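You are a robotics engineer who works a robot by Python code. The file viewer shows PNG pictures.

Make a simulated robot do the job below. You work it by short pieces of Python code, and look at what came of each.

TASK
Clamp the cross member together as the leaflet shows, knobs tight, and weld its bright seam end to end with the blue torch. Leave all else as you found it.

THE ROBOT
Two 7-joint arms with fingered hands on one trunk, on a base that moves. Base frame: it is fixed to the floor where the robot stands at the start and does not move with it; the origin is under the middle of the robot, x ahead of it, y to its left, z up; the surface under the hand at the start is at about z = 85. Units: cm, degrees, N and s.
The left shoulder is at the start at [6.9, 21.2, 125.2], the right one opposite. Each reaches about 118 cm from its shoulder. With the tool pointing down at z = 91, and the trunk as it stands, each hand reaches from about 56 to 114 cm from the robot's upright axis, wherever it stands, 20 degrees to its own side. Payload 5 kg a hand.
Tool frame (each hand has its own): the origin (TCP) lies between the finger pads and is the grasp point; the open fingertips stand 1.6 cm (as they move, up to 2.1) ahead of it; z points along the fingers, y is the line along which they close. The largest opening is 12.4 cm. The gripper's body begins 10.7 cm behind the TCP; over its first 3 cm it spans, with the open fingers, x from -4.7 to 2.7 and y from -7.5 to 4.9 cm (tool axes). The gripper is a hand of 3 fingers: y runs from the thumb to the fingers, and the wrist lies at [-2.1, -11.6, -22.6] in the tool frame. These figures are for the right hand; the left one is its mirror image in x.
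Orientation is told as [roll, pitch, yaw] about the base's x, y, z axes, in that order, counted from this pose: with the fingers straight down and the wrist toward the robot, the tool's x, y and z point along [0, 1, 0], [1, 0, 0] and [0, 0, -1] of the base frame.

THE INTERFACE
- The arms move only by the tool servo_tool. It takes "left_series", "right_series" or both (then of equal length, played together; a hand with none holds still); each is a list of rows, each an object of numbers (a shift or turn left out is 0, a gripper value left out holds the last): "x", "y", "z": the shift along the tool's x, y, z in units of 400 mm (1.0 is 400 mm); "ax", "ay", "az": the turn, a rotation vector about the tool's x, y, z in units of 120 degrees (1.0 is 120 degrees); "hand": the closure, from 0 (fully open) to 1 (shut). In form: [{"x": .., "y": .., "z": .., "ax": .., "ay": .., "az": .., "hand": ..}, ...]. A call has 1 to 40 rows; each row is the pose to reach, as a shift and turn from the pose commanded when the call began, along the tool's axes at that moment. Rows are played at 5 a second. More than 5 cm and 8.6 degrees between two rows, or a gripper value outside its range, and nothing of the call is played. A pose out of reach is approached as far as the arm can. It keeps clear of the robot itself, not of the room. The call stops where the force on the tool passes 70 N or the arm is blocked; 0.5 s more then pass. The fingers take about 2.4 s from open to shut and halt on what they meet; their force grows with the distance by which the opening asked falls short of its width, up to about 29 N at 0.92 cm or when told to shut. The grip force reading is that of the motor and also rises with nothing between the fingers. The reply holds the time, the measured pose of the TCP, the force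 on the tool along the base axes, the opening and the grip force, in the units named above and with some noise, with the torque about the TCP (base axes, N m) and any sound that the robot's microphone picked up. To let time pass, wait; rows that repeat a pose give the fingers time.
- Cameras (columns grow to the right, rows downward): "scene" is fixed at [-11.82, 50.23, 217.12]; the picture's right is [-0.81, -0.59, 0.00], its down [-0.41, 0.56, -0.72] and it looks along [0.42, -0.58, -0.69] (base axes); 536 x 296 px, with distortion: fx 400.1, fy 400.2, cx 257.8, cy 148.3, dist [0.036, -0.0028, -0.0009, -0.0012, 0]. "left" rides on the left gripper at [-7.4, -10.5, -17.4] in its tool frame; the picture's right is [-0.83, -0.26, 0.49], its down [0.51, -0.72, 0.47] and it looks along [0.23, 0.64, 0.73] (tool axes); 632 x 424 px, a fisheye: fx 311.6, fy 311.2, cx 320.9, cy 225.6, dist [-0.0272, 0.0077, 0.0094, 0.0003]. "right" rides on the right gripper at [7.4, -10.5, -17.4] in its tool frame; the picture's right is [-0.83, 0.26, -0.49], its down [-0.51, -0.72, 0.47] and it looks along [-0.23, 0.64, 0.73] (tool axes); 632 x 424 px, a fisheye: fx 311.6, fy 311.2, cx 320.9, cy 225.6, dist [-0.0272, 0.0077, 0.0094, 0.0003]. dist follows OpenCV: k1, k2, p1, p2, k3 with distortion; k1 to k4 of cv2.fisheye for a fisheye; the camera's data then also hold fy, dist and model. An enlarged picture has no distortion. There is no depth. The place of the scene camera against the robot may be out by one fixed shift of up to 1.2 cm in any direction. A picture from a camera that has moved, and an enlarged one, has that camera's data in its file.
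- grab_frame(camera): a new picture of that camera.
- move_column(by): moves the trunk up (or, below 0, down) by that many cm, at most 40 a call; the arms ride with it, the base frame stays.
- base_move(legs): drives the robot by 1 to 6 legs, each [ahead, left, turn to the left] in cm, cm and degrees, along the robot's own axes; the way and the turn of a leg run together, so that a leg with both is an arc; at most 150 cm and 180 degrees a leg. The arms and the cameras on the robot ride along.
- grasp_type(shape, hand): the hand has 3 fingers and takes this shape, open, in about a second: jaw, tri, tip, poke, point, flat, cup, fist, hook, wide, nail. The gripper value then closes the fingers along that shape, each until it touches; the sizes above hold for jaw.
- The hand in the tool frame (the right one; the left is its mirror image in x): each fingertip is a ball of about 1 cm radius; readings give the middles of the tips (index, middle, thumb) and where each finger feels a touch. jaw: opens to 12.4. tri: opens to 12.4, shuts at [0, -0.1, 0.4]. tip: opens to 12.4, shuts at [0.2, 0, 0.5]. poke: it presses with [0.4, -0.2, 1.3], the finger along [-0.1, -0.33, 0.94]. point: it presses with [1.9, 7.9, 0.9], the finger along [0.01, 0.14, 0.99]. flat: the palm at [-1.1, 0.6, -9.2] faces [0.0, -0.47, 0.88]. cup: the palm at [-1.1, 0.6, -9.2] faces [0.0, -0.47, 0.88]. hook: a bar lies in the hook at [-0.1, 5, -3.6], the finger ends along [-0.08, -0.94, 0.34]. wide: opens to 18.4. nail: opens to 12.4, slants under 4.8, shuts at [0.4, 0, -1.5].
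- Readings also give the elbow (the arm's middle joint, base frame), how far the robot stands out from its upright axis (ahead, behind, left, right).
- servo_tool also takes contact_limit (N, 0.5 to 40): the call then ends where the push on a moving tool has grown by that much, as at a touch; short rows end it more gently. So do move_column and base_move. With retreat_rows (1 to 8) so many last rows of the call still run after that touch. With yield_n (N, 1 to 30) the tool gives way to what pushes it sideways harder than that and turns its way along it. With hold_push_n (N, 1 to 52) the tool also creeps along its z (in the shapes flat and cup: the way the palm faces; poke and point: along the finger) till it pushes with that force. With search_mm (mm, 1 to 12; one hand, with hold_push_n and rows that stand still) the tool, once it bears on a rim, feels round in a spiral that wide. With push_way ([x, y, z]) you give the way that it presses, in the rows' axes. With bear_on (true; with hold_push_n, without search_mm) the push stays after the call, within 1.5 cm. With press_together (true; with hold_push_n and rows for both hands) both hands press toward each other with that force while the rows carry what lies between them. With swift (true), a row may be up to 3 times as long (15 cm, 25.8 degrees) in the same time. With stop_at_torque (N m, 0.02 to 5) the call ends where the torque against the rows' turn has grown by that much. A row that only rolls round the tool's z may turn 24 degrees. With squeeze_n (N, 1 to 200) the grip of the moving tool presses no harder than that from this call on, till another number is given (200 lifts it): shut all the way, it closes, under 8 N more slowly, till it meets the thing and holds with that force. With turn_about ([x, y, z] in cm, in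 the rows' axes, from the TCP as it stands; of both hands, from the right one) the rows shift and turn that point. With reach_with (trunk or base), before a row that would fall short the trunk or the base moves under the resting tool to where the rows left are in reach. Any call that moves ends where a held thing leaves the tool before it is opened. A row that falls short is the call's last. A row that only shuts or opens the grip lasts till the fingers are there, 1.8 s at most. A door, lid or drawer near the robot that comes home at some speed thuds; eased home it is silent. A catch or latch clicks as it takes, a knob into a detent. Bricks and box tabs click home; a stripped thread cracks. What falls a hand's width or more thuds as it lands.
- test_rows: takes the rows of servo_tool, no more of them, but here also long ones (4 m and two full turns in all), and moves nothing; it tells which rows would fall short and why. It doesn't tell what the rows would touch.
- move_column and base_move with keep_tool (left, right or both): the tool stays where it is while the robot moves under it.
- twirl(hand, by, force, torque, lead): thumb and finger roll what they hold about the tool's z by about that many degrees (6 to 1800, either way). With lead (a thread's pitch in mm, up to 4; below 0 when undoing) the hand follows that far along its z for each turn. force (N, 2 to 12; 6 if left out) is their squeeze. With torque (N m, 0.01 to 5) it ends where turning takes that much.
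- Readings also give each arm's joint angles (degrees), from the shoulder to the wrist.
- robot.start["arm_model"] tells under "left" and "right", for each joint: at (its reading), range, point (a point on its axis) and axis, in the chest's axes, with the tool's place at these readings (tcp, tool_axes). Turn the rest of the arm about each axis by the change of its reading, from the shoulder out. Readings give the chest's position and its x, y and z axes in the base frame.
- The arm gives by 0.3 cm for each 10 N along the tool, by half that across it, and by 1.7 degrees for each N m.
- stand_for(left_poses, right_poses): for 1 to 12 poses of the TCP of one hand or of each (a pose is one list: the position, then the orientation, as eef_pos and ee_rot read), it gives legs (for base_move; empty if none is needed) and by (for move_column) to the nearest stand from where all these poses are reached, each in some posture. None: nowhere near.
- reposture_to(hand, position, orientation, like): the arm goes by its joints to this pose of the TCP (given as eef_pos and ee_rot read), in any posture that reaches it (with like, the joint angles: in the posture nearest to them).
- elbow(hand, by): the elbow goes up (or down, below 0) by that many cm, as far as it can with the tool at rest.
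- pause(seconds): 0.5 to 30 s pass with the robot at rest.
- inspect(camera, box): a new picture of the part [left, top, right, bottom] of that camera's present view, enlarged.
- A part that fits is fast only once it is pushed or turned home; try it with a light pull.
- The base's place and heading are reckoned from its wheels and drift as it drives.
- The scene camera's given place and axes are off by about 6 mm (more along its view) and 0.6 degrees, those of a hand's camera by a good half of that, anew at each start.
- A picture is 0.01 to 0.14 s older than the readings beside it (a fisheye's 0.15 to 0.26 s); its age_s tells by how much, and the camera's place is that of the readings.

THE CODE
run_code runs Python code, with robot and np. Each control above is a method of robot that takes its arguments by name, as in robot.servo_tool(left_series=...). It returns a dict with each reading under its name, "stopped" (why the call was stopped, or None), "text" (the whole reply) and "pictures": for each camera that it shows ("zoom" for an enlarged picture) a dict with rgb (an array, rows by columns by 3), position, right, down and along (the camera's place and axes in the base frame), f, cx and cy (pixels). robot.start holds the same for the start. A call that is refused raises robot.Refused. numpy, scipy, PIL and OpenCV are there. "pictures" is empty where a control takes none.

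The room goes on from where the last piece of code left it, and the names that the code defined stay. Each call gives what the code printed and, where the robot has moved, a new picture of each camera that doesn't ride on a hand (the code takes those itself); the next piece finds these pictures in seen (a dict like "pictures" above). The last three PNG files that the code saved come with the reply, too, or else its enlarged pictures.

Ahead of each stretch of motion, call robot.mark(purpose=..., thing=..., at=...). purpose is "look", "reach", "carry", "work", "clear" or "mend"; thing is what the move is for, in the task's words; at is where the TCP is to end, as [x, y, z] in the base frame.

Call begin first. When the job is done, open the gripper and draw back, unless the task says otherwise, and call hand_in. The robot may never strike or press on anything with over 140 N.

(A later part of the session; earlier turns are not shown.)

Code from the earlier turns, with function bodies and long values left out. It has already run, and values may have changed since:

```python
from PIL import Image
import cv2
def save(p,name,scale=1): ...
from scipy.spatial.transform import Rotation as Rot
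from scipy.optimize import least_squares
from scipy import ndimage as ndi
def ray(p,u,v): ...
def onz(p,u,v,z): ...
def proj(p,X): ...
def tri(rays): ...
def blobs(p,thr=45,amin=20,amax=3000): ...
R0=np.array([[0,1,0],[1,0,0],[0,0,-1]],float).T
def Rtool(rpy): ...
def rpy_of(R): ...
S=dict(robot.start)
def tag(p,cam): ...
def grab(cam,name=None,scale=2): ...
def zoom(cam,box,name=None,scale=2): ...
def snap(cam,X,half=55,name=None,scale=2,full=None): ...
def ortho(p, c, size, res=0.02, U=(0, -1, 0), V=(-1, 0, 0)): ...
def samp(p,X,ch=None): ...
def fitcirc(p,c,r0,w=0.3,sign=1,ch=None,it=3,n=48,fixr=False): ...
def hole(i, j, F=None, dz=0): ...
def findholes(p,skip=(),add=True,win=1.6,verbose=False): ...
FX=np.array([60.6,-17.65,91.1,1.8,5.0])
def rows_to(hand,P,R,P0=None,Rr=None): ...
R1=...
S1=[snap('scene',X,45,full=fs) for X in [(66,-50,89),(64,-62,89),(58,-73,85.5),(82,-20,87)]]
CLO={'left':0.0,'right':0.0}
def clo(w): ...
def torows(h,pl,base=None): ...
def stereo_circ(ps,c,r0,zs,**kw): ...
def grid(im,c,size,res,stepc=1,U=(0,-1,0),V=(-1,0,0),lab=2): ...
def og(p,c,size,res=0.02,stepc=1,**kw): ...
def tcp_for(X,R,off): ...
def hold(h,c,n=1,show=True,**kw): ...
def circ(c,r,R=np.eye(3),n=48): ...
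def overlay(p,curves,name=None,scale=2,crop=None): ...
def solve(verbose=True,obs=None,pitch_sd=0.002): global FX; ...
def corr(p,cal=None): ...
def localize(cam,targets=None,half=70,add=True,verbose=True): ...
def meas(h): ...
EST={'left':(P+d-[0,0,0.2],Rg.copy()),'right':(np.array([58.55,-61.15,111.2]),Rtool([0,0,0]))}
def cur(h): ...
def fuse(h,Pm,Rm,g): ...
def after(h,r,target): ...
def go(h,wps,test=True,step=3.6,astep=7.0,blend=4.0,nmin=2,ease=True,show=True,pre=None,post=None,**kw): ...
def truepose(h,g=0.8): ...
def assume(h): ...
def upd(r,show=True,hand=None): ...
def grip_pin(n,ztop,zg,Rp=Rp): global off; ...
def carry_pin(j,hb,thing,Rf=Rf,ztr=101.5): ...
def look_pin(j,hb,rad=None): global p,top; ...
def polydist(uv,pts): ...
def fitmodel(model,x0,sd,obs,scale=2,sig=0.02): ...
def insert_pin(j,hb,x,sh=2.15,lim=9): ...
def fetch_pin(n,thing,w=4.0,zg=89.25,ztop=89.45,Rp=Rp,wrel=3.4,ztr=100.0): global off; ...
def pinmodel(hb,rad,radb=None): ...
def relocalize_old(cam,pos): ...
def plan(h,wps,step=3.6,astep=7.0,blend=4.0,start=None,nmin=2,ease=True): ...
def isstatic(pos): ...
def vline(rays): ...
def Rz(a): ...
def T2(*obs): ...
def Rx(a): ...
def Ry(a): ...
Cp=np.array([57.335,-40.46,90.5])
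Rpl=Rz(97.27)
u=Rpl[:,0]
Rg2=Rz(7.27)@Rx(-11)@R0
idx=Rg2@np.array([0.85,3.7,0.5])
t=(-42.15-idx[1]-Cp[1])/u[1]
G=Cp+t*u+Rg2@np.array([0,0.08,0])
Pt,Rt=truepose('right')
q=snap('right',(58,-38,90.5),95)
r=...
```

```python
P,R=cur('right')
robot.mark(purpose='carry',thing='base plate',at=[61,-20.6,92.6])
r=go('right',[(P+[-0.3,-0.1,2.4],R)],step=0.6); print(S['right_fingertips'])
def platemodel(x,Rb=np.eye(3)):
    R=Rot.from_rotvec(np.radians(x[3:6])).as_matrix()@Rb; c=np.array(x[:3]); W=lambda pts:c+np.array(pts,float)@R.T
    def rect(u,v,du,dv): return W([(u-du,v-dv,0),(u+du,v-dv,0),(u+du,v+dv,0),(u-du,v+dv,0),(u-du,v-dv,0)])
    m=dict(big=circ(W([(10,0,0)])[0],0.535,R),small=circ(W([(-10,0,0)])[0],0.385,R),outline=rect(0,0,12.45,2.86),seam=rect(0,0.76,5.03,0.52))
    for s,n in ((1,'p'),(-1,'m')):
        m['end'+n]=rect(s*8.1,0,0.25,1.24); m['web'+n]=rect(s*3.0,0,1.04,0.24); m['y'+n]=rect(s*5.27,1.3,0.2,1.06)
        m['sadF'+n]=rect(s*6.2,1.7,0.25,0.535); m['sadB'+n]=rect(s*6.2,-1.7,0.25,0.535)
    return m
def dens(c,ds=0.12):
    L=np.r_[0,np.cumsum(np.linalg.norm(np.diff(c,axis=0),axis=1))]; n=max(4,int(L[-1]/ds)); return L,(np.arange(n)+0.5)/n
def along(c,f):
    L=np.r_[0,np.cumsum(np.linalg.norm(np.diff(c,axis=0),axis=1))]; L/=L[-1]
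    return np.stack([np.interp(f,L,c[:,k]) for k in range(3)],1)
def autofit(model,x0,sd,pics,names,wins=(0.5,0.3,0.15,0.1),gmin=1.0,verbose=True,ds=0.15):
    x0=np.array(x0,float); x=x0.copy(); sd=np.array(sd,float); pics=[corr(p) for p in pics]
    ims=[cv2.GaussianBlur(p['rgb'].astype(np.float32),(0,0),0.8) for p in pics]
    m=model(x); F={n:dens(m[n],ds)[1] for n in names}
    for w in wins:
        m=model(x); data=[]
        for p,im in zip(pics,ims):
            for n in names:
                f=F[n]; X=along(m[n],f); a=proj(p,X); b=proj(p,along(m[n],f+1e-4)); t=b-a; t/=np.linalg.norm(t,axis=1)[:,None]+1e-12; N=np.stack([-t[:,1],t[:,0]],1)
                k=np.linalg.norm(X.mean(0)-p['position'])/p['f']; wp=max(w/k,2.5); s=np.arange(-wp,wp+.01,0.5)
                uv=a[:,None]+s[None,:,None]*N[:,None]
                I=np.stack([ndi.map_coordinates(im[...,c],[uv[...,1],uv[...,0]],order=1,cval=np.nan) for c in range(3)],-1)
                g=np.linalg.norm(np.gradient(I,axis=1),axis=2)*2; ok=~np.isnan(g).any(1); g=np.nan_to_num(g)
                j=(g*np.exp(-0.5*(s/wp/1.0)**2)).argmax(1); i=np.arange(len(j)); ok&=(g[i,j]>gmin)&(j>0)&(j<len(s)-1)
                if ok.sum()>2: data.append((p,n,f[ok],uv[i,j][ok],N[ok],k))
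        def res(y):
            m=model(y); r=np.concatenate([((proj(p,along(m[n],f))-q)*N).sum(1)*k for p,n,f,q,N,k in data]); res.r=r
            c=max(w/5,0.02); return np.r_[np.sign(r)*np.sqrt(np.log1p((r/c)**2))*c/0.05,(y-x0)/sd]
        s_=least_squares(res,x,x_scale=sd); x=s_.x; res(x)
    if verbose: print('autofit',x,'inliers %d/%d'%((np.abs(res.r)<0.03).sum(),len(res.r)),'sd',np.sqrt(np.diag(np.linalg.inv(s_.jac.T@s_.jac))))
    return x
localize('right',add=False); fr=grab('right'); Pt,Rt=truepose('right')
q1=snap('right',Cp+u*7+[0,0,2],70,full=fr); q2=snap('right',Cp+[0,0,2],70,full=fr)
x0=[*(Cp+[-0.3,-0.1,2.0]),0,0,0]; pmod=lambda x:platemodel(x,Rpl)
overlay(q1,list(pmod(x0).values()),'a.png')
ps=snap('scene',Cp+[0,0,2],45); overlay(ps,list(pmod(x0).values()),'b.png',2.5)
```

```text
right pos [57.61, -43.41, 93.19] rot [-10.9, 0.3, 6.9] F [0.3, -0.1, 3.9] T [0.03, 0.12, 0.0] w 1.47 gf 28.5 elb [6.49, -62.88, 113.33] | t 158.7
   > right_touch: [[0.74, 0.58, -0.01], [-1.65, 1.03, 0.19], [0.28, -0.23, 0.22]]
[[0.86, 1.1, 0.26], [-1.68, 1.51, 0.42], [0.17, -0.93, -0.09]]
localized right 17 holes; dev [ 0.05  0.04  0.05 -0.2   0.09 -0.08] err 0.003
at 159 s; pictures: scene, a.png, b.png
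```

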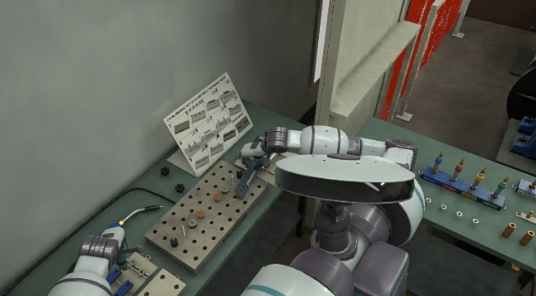

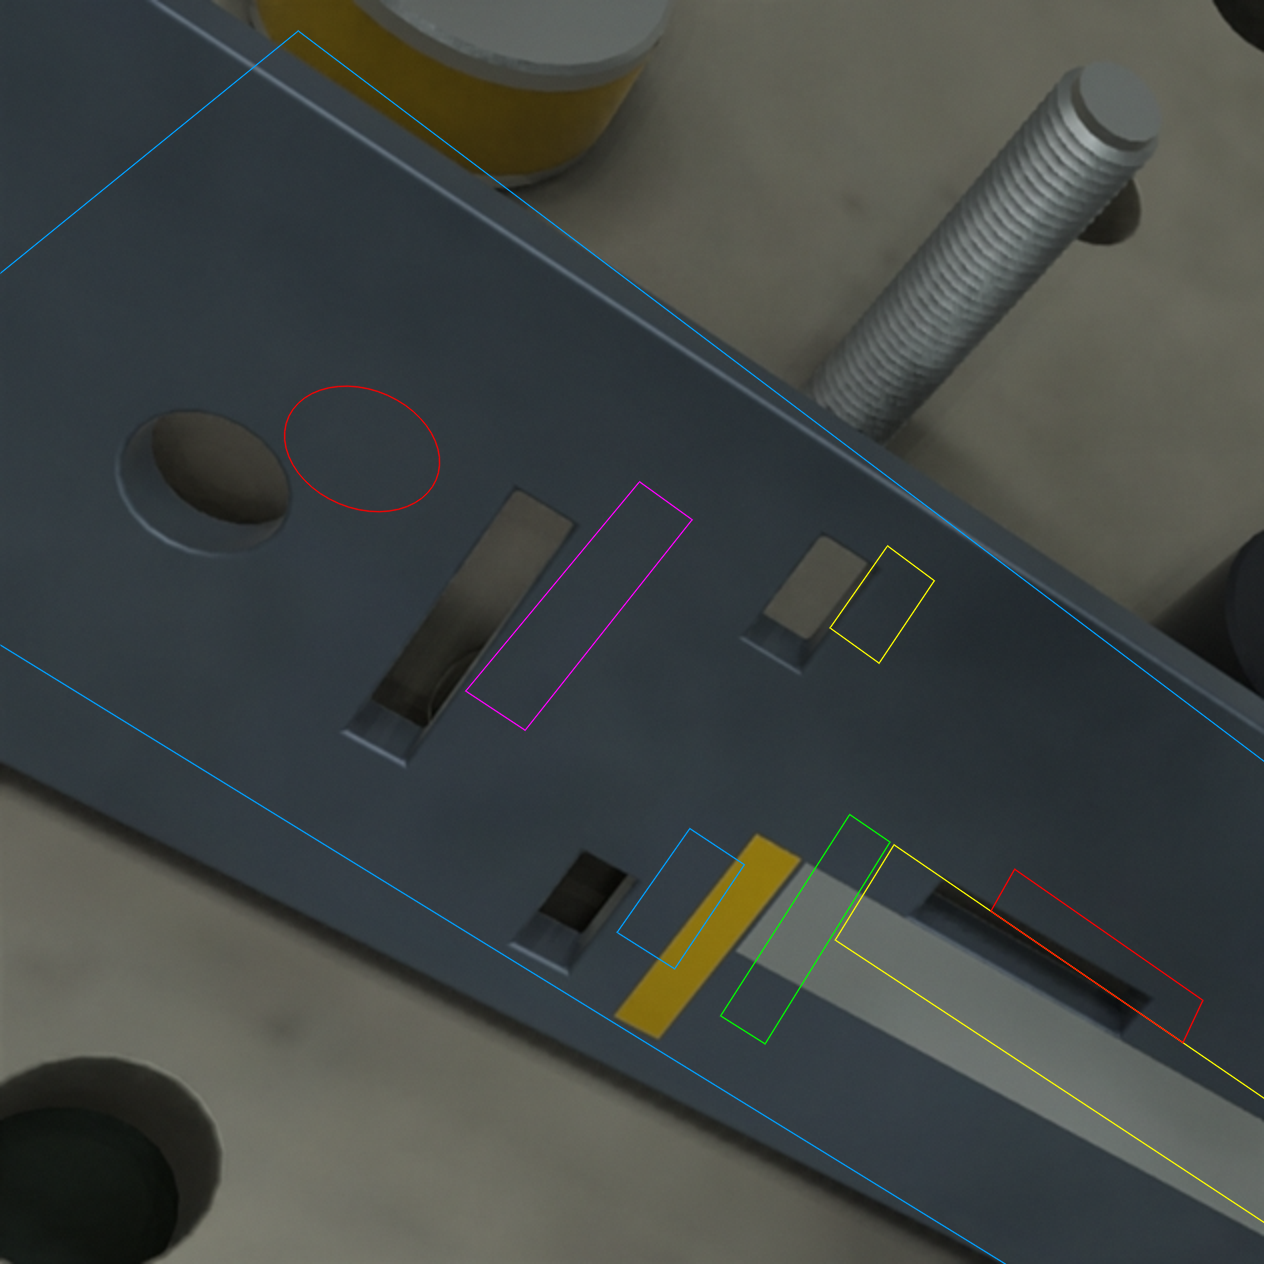

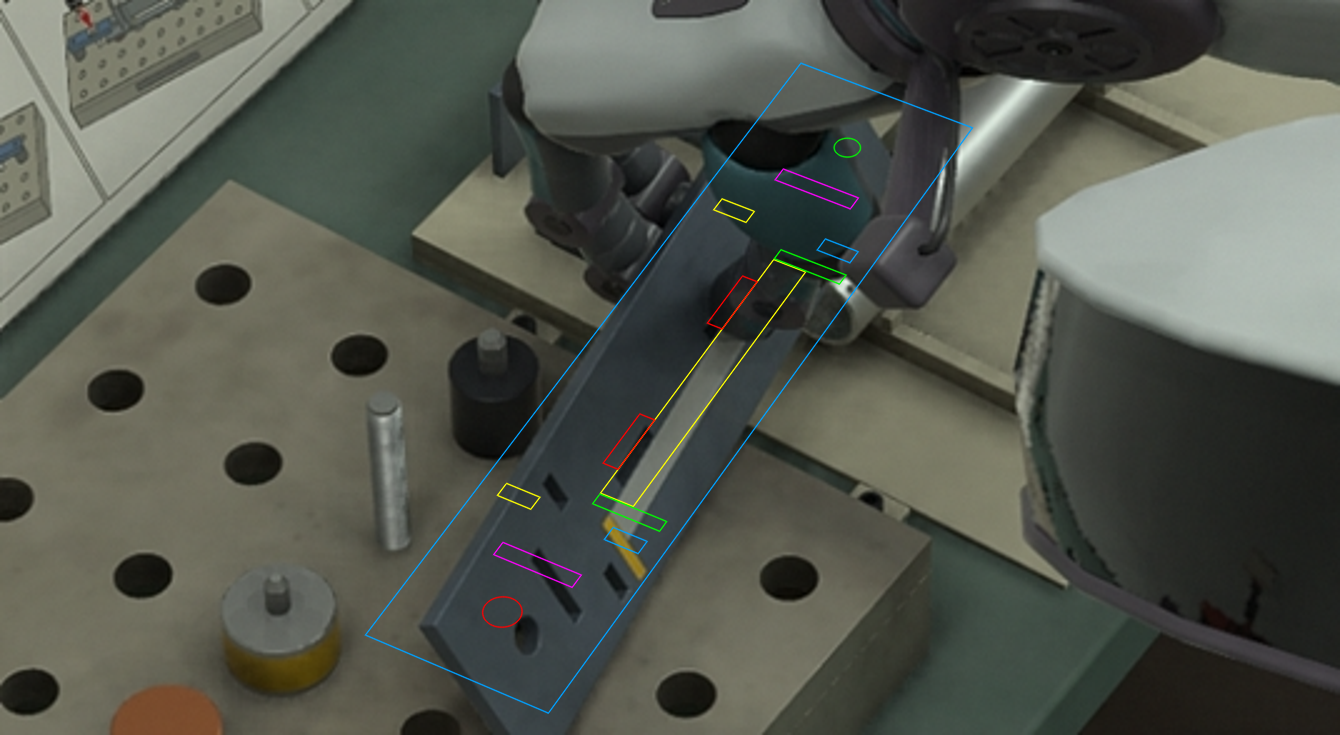

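```python
def ptsmodel(x,Rb):
    m=platemodel(x,Rb); o=dict(m)
    for n in m:
        if len(m[n])==5:
            for i in range(4): o[n+str(i)]=m[n][i]
    return o
# rect corners: 0(u-,v-) 1(u+,v-) 2(u+,v+) 3(u-,v+)
Rroll=Rpl@Rx(-45)
obs=[(q1,'endp1',[(516,486)]),(q1,'endp0',[(580,523)]),(q1,'endp2',[(342,733)]),(q1,'endp3',[(405,767)]),(q1,'yp1',[(757,834)]),(q1,'yp0',[(801,859)]),(q1,'yp2',[(614,1017)]),(q1,'yp3',[(659,1039)]),
(q1,'sadBp1',[(823,533)]),(q1,'sadBp2',[(740,638)]),(q1,'sadBp3',[(801,674)]),(q1,'sadFp2',[(509,945)]),(q1,'sadFp3',[(568,975)]),(q1,'webp1',[(940,879)]),(q1,'webp0',[(1152,999)]),(q1,'webp3',[(1123,1033)]),(ps,'outline1',[(434,627)]),(ps,'big',[(514,630),(538,640),(521,615),(530,655)])]
x=fitmodel(lambda x:ptsmodel(x,Rroll),[56.5,-40.5,92.3,0,0,0],[2,2,2,20,20,20],obs)
x=autofit(lambda x:platemodel(x,Rroll),x,[.3,.3,.3,2,2,2],[q1,q2],['big','endp','yp','seam','sadFp','sadBp','webp'],wins=(0.15,0.1))
Rp_=Rot.from_rotvec(np.radians(x[3:])).as_matrix()@Rroll; Cp=x[:3]; print(Rp_)
for uu in (12.45,0,-12.45): print([(Cp+Rp_@[uu,v,w]).round(2) for v,w in ((2.86,-0.6),(-2.86,0))])
for k in S['right_touch']: print('touch in plate',Rp_.T@(Pt+Rt@np.array(k)-Cp))
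overlay(q2,list(platemodel(x,Rroll).values()),'a.png')
```

```text
fit [ 56.68 -40.03  92.73   1.91 -12.92   4.75] +- [0.03 0.01 0.04 0.19 0.35 0.16] res [0.01, 0.02, 0.02, 0.02, 0.02, 0.02, 0.02, 0.02, 0.03, 0.02, 0.02, 0.02, 0.01, 0.03, 0.0, 0.04, 0.04, 0.05]
autofit [ 56.69 -40.02  92.72   2.02 -12.21   4.81] inliers 354/407 sd [0.02 0.01 0.04 0.36 0.57 0.16]
[[-0.21 -0.53 -0.82]
 [ 0.98 -0.11 -0.18]
 [-0.   -0.84  0.54]]
[array([ 53.07, -28.07,  89.97]), array([ 55.59, -27.52,  95.11])]
[array([ 55.68, -40.24,  89.99]), array([ 58.2 , -39.7 ,  95.13])]
[array([ 58.29, -52.42,  90.  ]), array([ 60.81, -51.87,  95.14])]
touch in plate [-2.75 -0.77 -0.64]
touch in plate [-5.17 -1.11 -0.71]
touch in plate [-3.18 -0.19  0.  ]
at 159 s; pictures: a.png
```

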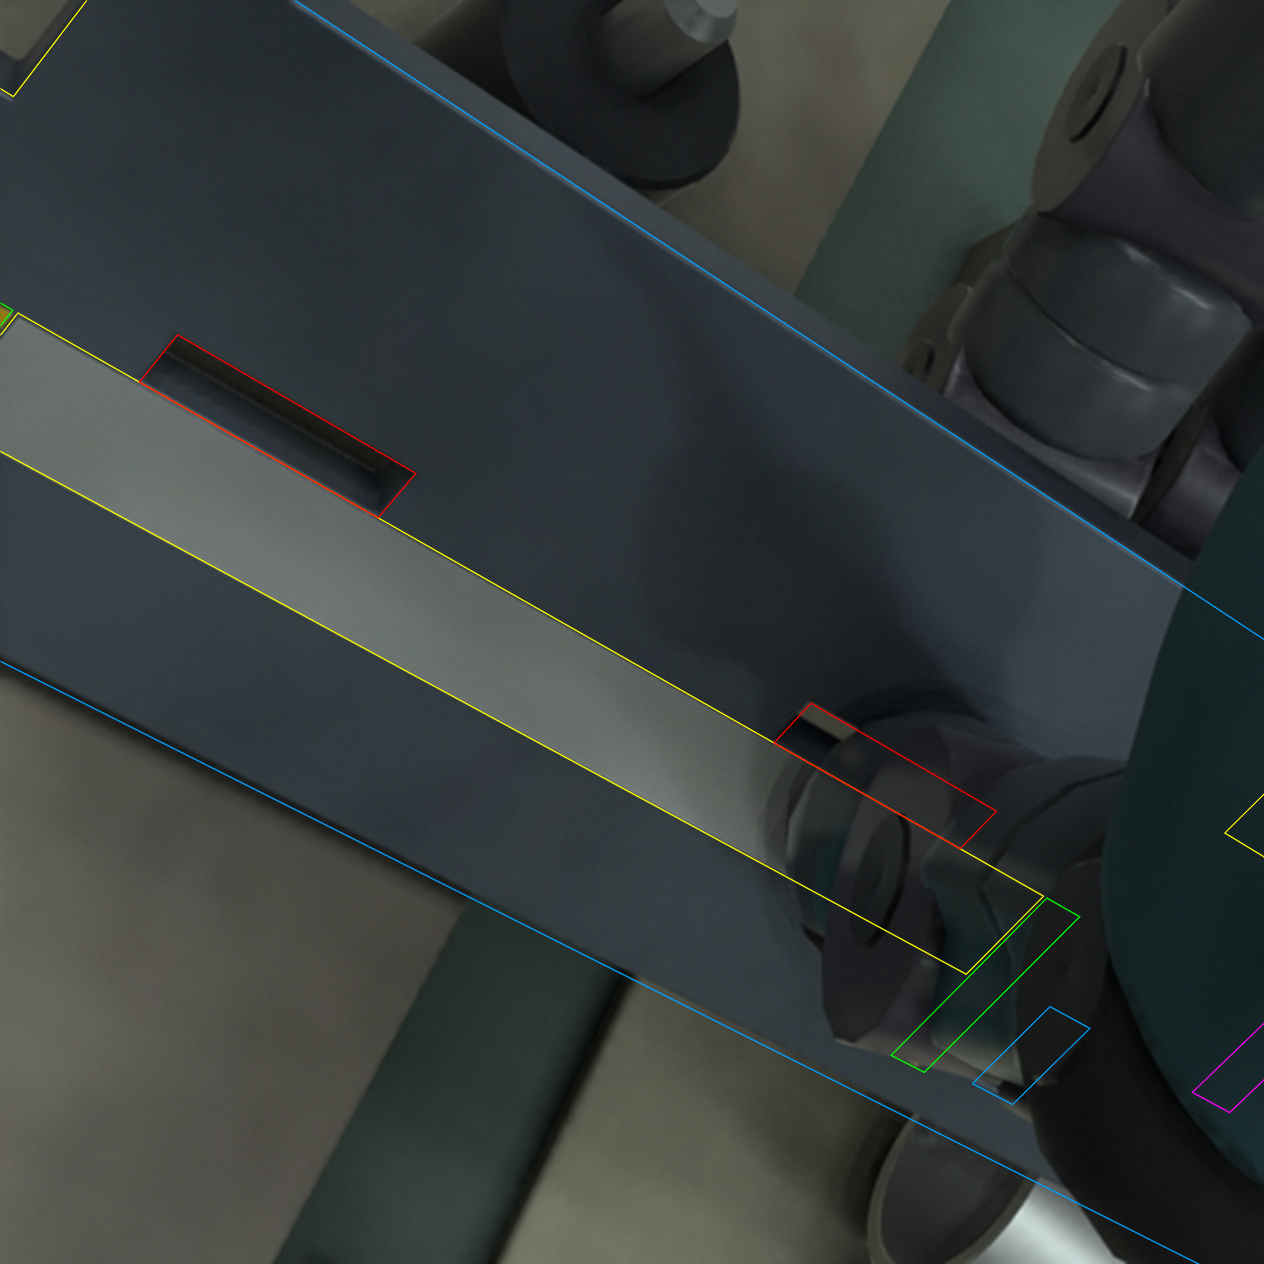

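```python
EST['right']=(Pt-[0,0,0.12],Rt); P,R=cur('right')
low=Cp+Rp_@[0,2.86,-0.6]; yaw=np.degrees(np.arctan2(Rp_[1,0],Rp_[0,0])); print(yaw)
D=Rz(FX[3]+90-yaw); lowT=np.array([50.7,-17.9,low[2]]); PT=lowT+D@(P-low); print(PT)
robot.mark(purpose='mend',thing='base plate',at=PT.tolist())
r=go('right',[(np.array([53.6,P[1]+1.0,P[2]]),Rz(-6)@R),(np.array([PT[0]+0.2,-33,P[2]]),D@R),(PT,D@R)],step=1.3,astep=2.5,blend=2,hold_push_n=None) if False else go('right',[(np.array([53.6,P[1]+1.0,P[2]]),Rz(-6)@R),(np.array([PT[0]+0.2,-33,P[2]]),D@R),(PT,D@R)],step=1.3,astep=2.5,blend=2)
print(S['right_fingertips'])
localize('right',add=False); fr=grab('right','a.png'); Pt,Rt=truepose('right')
Rroll=D@Rp_; x0=[*(lowT+D@(Cp-low)),0,0,0]
q1=snap('right',np.array(x0[:3])+[0,5,0],85,full=fr); overlay(q1,list(platemodel(x0,Rroll).values()),'b.png')
```

```text
102.09045879736532
[ 52.13 -21.29  93.03]
right pos [52.07, -21.58, 93.17] rot [-11.1, -0.2, -3.8] F [-0.3, -2.7, 8.4] T [-0.03, 0.0, 0.04] w 1.14 gf 28.9 elb [13.33, -49.58, 100.0] | t 163.8
   > right_touch: [[0.82, 0.57, 0.23], [-1.49, 0.69, 0.37], [0.26, -0.11, 0.19]]
[[0.95, 1.12, 0.38], [-1.45, 1.35, 0.36], [0.13, -0.77, 0.0]]
localized right 13 holes; dev [ 0.01  0.02 -0.07 -0.14 -0.03  0.02] err 0.001
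at 164 s; pictures: scene, a.png, b.png
```

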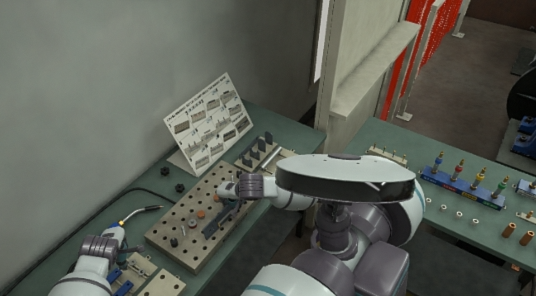

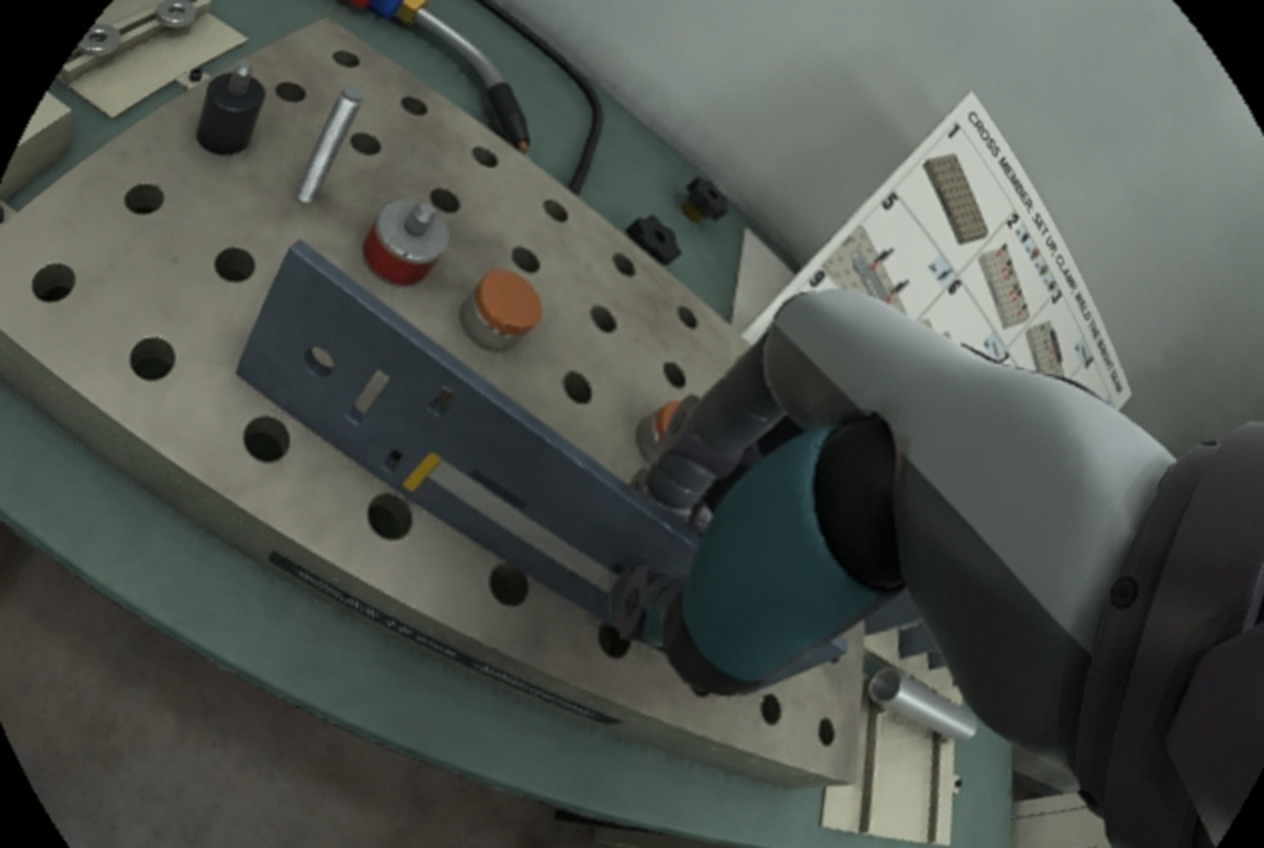

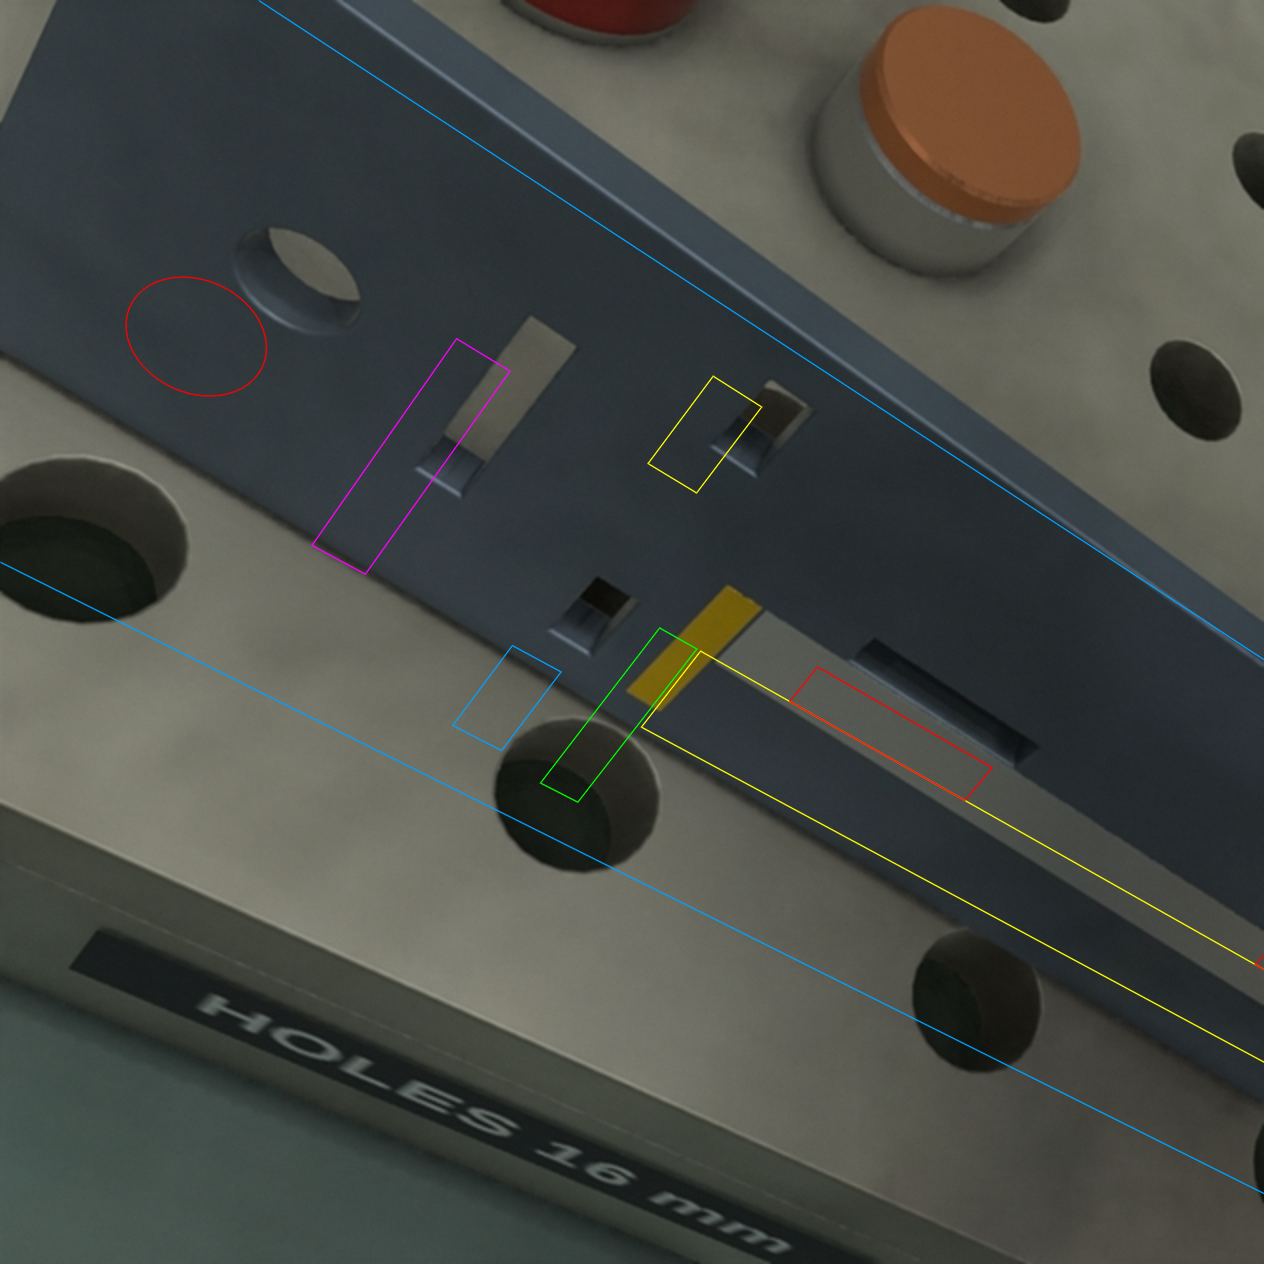

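```python
obs=[(q1,'endp1',[(530,316)]),(q1,'endp0',[(578,347)]),(q1,'endp2',[(414,468)]),(q1,'endp3',[(461,497)]),(q1,'yp1',[(728,585)]),(q1,'yp0',[(763,607)]),(q1,'yp2',[(626,691)]),(q1,'yp3',[(659,712)]),
(q1,'sadBp1',[(769,380)]),(q1,'sadBp2',[(710,446)]),(q1,'sadBp3',[(757,476)]),(q1,'sadFp2',[(548,629)]),(q1,'sadFp3',[(589,654)]),(q1,'webp1',[(875,638)]),(q1,'webp0',[(1040,746)]),(q1,'webp3',[(1015,767)])]
x=fitmodel(lambda x:ptsmodel(x,Rroll),x0,[2,2,2,20,20,20],obs)
Rp_=Rot.from_rotvec(np.radians(x[3:])).as_matrix()@Rroll; Cp=x[:3]; print(Rp_, np.degrees(np.arccos(Rp_[2,2])))
for uu in (12.45,0,-12.45): print([(Cp+Rp_@[uu,v,w]).round(2) for v,w in ((2.86,-0.6),(-2.86,0))])
```

```text
fit [ 52.1  -18.2   92.89   0.23 -20.5   -2.82] +- [0.03 0.01 0.04 0.24 0.28 0.2 ] res [0.02, 0.02, 0.01, 0.02, 0.02, 0.01, 0.03, 0.04, 0.01, 0.01, 0.01, 0.02, 0.04, 0.01, 0.01, 0.02]
[[ 0.02 -0.21 -0.98]
 [ 1.    0.01  0.02]
 [ 0.   -0.98  0.21]] 77.86829093952164
[array([52.39, -5.74, 90.  ]), array([53.01, -5.77, 95.72])]
[array([ 52.09, -18.19,  89.97]), array([ 52.7 , -18.22,  95.69])]
[array([ 51.78, -30.63,  89.93]), array([ 52.4 , -30.67,  95.65])]
at 164 s; pictures: none, as the robot has not moved
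```

```python
EST['right']=(Pt-[0,0,0.2],Rt); P,R=cur('right')
CLO['right']=clo(1.5)
rows=[(P+[0,0,-0.04*i],R,clo(w)) for i,w in enumerate(np.linspace(2.0,10.2,14))]
r=upd(robot.servo_tool(right_series=torows('right',rows)+[torows('right',rows)[-1]]*2),hand='right'); CLO['right']=clo(10.2); after('right',r,rows[-1][:2])
localize('right',add=False); fr=grab('right','a.png')
q1=snap('right',[55,-12,90.5],95,full=fr); Image.fromarray(og(q1,[55,-14,90.5],(20,14),0.02)).save('c.png')
```

```text
right pos [51.94, -21.38, 92.37] rot [-10.9, 0.0, -3.7] F [0.27, -0.01, -0.06] T [-0.01, 0.02, -0.05] w 10.23 gf 0.0 elb [13.14, -49.62, 99.76] | t 170.9
localized right 12 holes; dev [-0.07 -0.03  0.01 -0.15 -0.04 -0.01] err 0.002
at 171 s; pictures: scene, a.png, c.png
```

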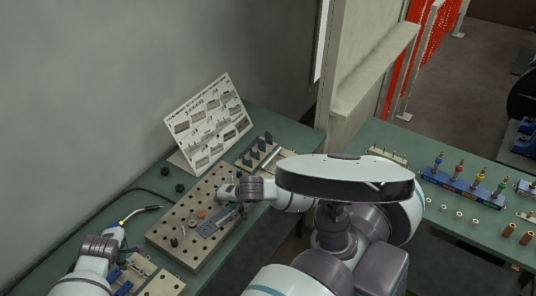

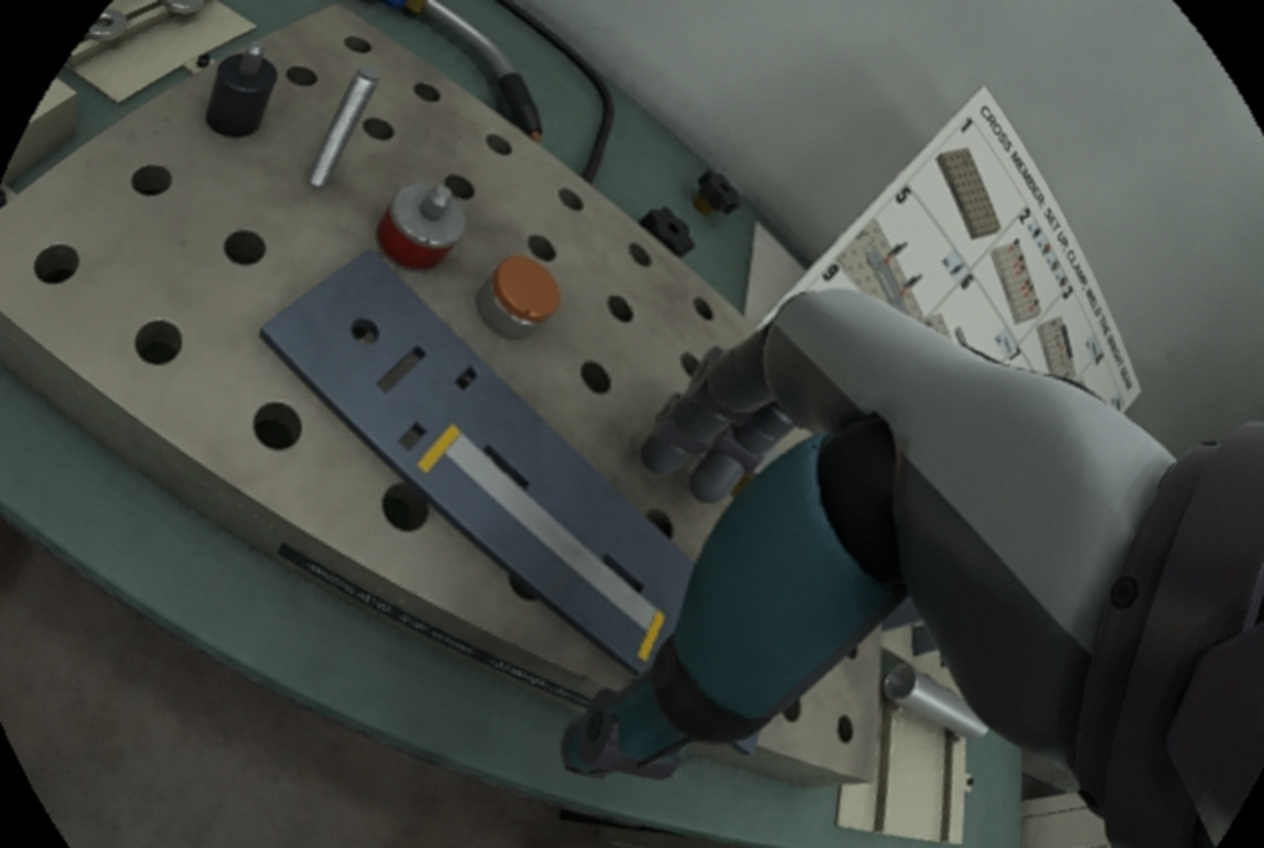

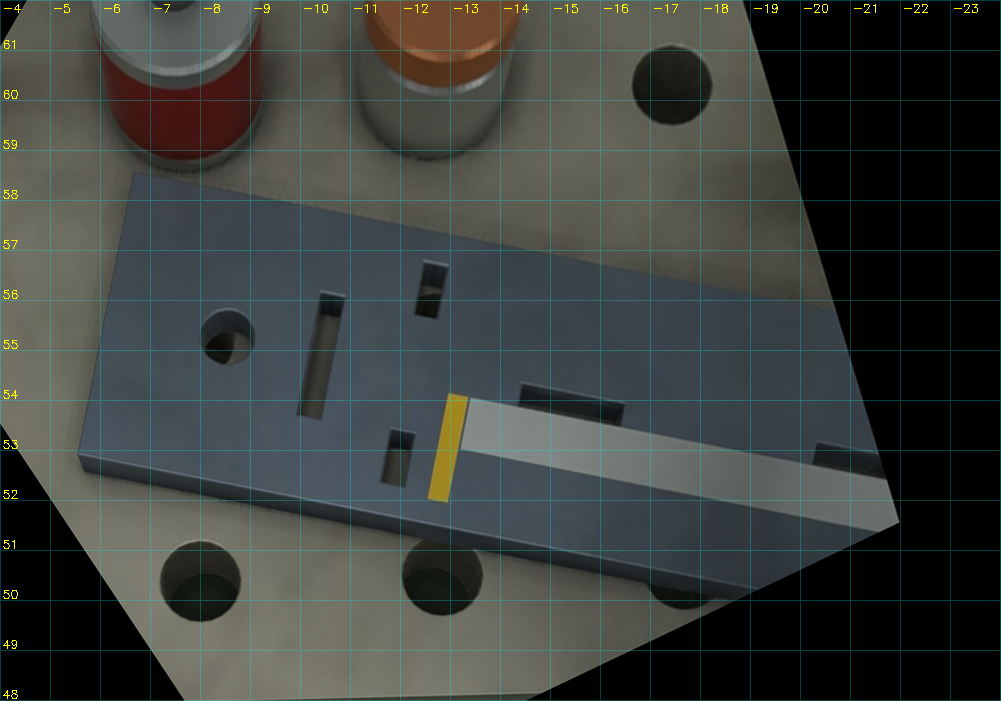

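```python
Rpl=Rz(78.8); q2=snap('right',[53,-19,90.5],80,full=fr)
x=autofit(lambda x:platemodel(x,Rpl),[53.32,-18.35,90.5,0,0,0],[.3,.3,.02,.05,.05,2],[q1,q2],['big','endp','yp','seam','sadFp','sadBp','webp','webm'],wins=(0.2,0.1))
Cp=x[:3]; Rpl=Rz(x[5])@Rpl; pyaw=78.8+x[5]
localize('left',add=False)
a=snap('right',hole(0,2,dz=2.5),30,full=fr); b=snap('left',hole(0,2,dz=2.5),25); c=snap('left',hole(0,-2,dz=2.5),20); d=snap('scene',hole(0,-2,dz=2.5),20)
def pc(j,r): return [circ(hole(0,j,dz=2.0),r),circ(hole(0,j,dz=3.0),r*0.5),circ(hole(0,j,dz=2.0),1.52)]
Image.fromarray(np.vstack([np.hstack([overlay(a,pc(2,.5),scale=1),overlay(b,pc(2,.5),scale=1)]),np.hstack([overlay(c,pc(-2,.35),scale=1),overlay(snap('left',hole(0,3,dz=4),40),[circ(hole(0,3,dz=6),.45),circ(hole(0,3),.5)],scale=1)])])).save('a.png')
```

```text
autofit [ 53.31 -18.37  90.51   0.01  -0.01   0.04] inliers 564/580 sd [0.01 0.   0.02 0.05 0.05 0.06]
localized left 36 holes; dev [-0.    0.02 -0.07 -0.02 -0.    0.05] err 0.004
at 171 s; pictures: a.png
```

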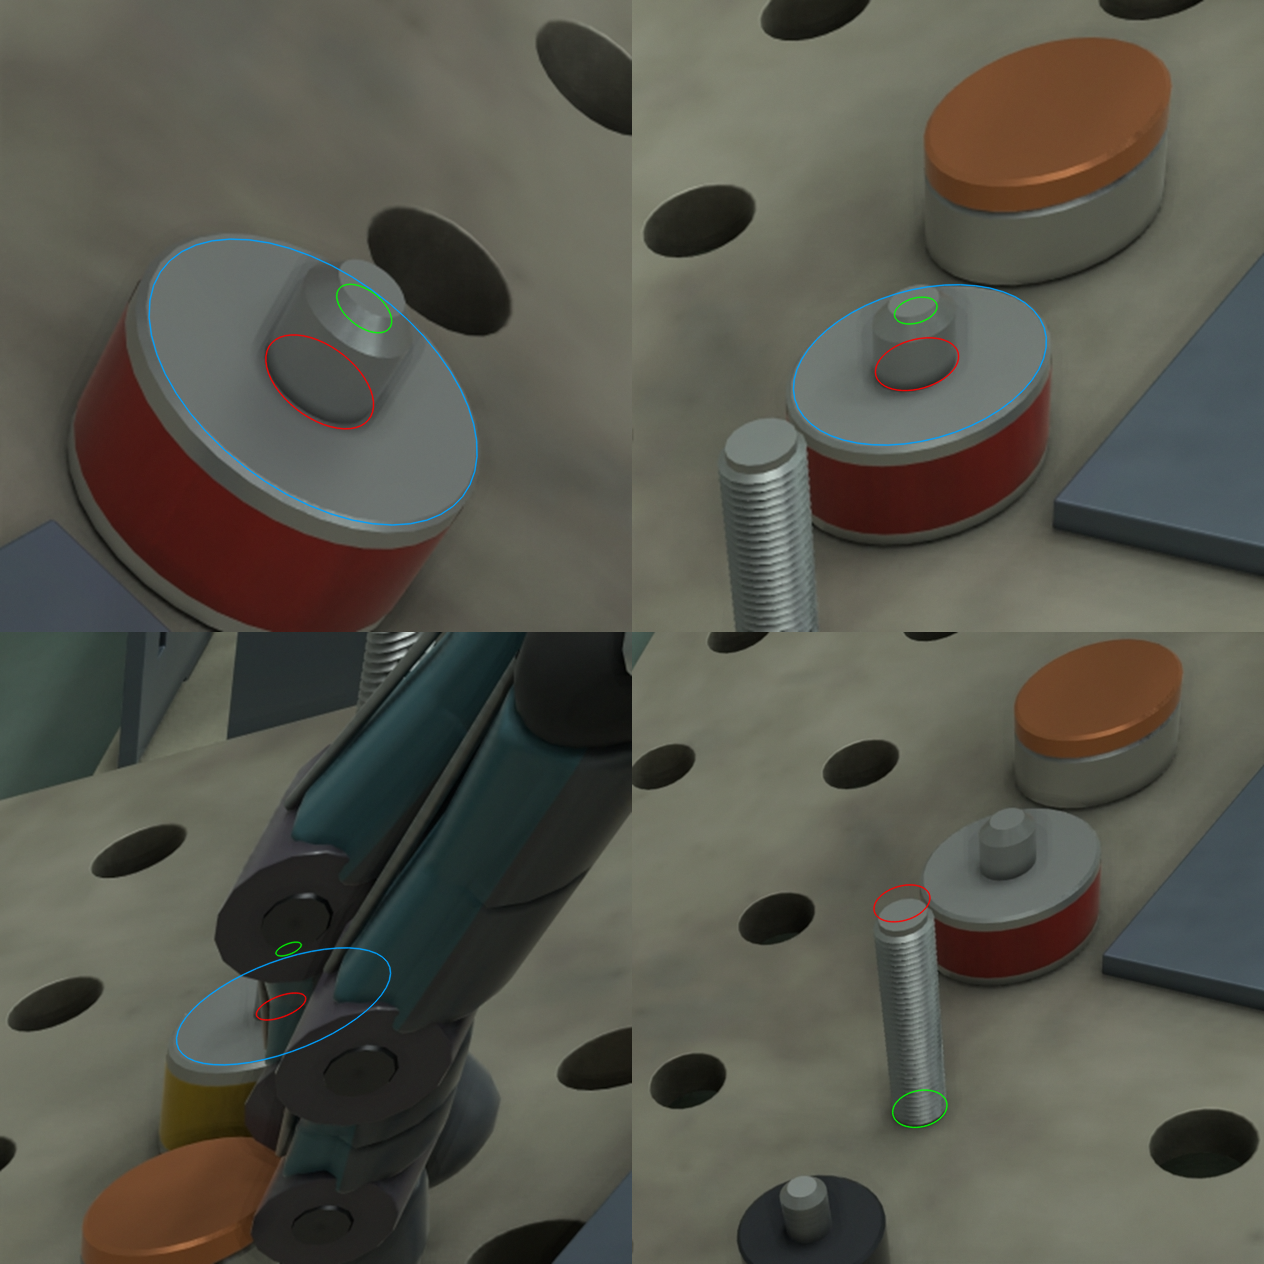

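```python
EST['right']=truepose('right'); P,R=cur('right')
Rn=Rtool([0.1,-1.0,pyaw-90-3.3]); G=Cp-Rn@np.array([-0.72,-0.17,0]); G[2]=92.3; print(G)
robot.mark(purpose='reach',thing='base plate',at=G.tolist())
r=go('right',[((P+G)/2+[0,0,0.9],Rn,clo(7)),(G,Rn,clo(4.4))],step=1.5,blend=1)
localize('right',add=False); Pt,Rt=truepose('right'); print('true-G',Pt-G,rpy_of(Rt)); EST['right']=(Pt,Rt)
if np.linalg.norm((Pt-G)[:2])<0.2:
    c=CLO['right']
    r=upd(robot.servo_tool(right_series=[{'hand':c}]*4+[{'hand':1.0}]*7,hold_push_n=7),hand='right'); CLO['right']=1.0
    print(S['right_fingertips'])
    localize('right',add=False); Pt,Rt=truepose('right'); print(Pt)
    q=snap('left',Pt-[0,0,1],30,'a.png')
```

```text
[ 53.65 -17.71  92.3 ]
right pos [53.58, -17.8, 92.06] rot [-0.1, -0.8, -14.6] F [0.0, 0.4, 0.3] T [0.02, -0.02, 0.03] w 4.23 gf 0.1 elb [12.71, -44.84, 96.43] | t 173.5
localized right 15 holes; dev [ 0.01 -0.15 -0.03 -0.1  -0.04 -0.08] err 0.003
true-G [-0.18 -0.05 -0.18] [ -0.14  -0.9  -14.52]
right pos [53.66, -17.66, 92.06] rot [-0.1, -0.9, -14.5] F [0.85, -0.44, 6.62] T [-0.06, 0.09, 0.01] w 2.94 gf 29.1 elb [12.71, -44.84, 96.43] | t 175.9
   > right_touch: [[0.3, 2.4, 1.6], [-2.16, 2.7, 1.55], [-0.76, -3.21, 1.52]]
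[[0.79, 2.41, 0.47], [-1.67, 3.06, 0.5], [-0.11, -2.83, 0.46]]
localized right 15 holes; dev [ 0.16  0.01  0.1  -0.08  0.02 -0.02] err 0.003
[ 53.74 -17.51  91.98]
at 176 s; pictures: scene, a.png
```

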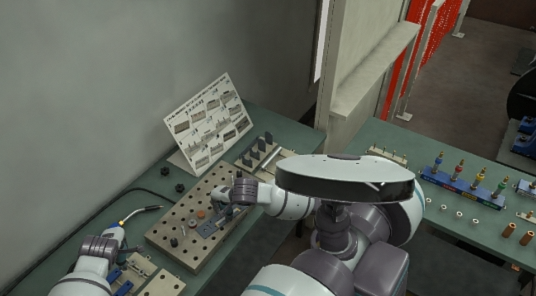

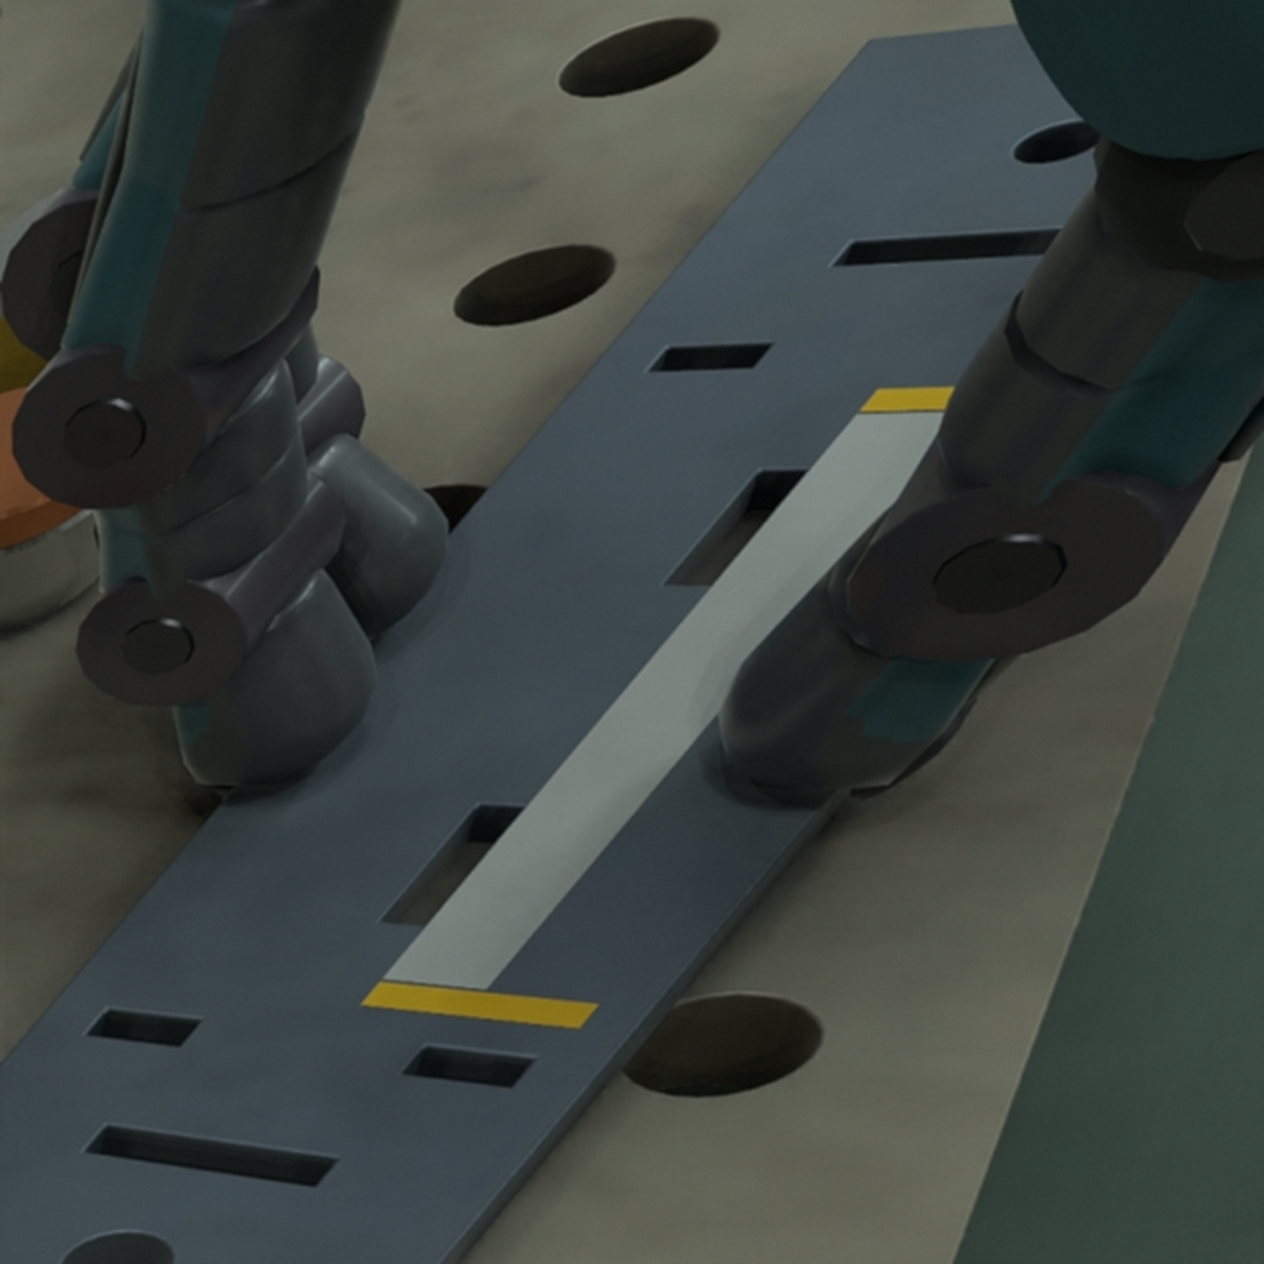

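```python
fr=grab('right'); q1=snap('right',Cp+Rpl[:,0]*7,70,full=fr); q2=snap('right',Cp+Rpl[:,0]*1,70,full=fr)
PN=['big','endp','yp','seam','sadFp','sadBp','webp']
x=autofit(lambda x:platemodel(x,Rpl),[*Cp,0,0,0],[.3,.3,.02,.05,.05,2],[q1,q2],PN,wins=(0.3,0.2,0.1))
Cp=x[:3]; Rpl=Rot.from_rotvec(np.radians(x[3:])).as_matrix()@Rpl
rel_p=Rt.T@(Cp-Pt); rel_R=Rt.T@Rpl; RF=Rz(FX[3]+90); CF=hole(0,0,dz=2.6)
Rt_=RF@rel_R.T; Pt_=CF-Rt_@rel_p; print(Pt_,rpy_of(Rt_),rel_p)
EST['right']=(Pt-[0,0,0.2],Rt); P,R=cur('right')
robot.mark(purpose='carry',thing='base plate',at=Pt_.tolist())
r=go('right',[(np.array([P[0],P[1],Pt_[2]+2.0]),R),(Pt_+[0,0,2.0],Rt_)],step=1.3,astep=2.6,blend=0.9)
print(S['right_fingertips'])
localize('right',add=False); Pt,Rt=truepose('right'); fr=grab('right')
Cp=Pt+Rt@rel_p; Rpl=Rt@rel_R
q1=snap('right',Cp+Rpl[:,0]*8,60,full=fr); q2=snap('right',Cp+Rpl[:,0]*2,70,full=fr)
x=autofit(lambda x:platemodel(x,Rpl),[*Cp,0,0,0],[.2,.2,.1,1,1,2],[q1,q2],PN,wins=(0.4,0.2,0.1))
m=platemodel(x,Rpl); print('big',m['big'][:-1].mean(0)-hole(0,2),'small',m['small'][:-1].mean(0)-hole(0,-2))
overlay(q1,list(m.values()),'a.png')
localize('left',add=False); ql=snap('left',Cp+[0,3,0],55); overlay(ql,list(m.values()),'b.png')
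```

```text
autofit [ 53.29 -18.36  90.52   0.01  -0.    -0.01] inliers 385/423 sd [0.01 0.01 0.02 0.05 0.05 0.09]
[ 61.16 -16.75  93.96] [-0.09 -0.98 -1.89] [-0.94 -0.25  1.45]
right pos [61.17, -16.9, 95.99] rot [0.1, -0.6, -1.8] F [-0.1, -0.2, -6.6] T [0.07, -0.04, 0.0] w 2.82 gf 29.0 elb [19.25, -44.79, 98.69] | t 178.6
   > right_touch: [[0.62, 2.51, 1.63], [-2.16, 2.6, 1.63], [-0.84, -3.17, 1.5]]
[[0.93, 2.3, 0.57], [-1.61, 2.86, 0.59], [-0.01, -2.95, 0.43]]
localized right 17 holes; dev [ 0.03 -0.12 -0.08 -0.07  0.02 -0.06] err 0.003
autofit [ 60.7  -17.64  94.53   0.28   0.09   0.06] inliers 351/401 sd [0.03 0.01 0.06 0.38 0.47 0.19]
big [-0.25  0.03  4.72] small [-0.18  0.03  4.54]
localized left 31 holes; dev [-0.03  0.05 -0.07 -0.11 -0.02 -0.04] err 0.003
at 179 s; pictures: scene, a.png, b.png
```

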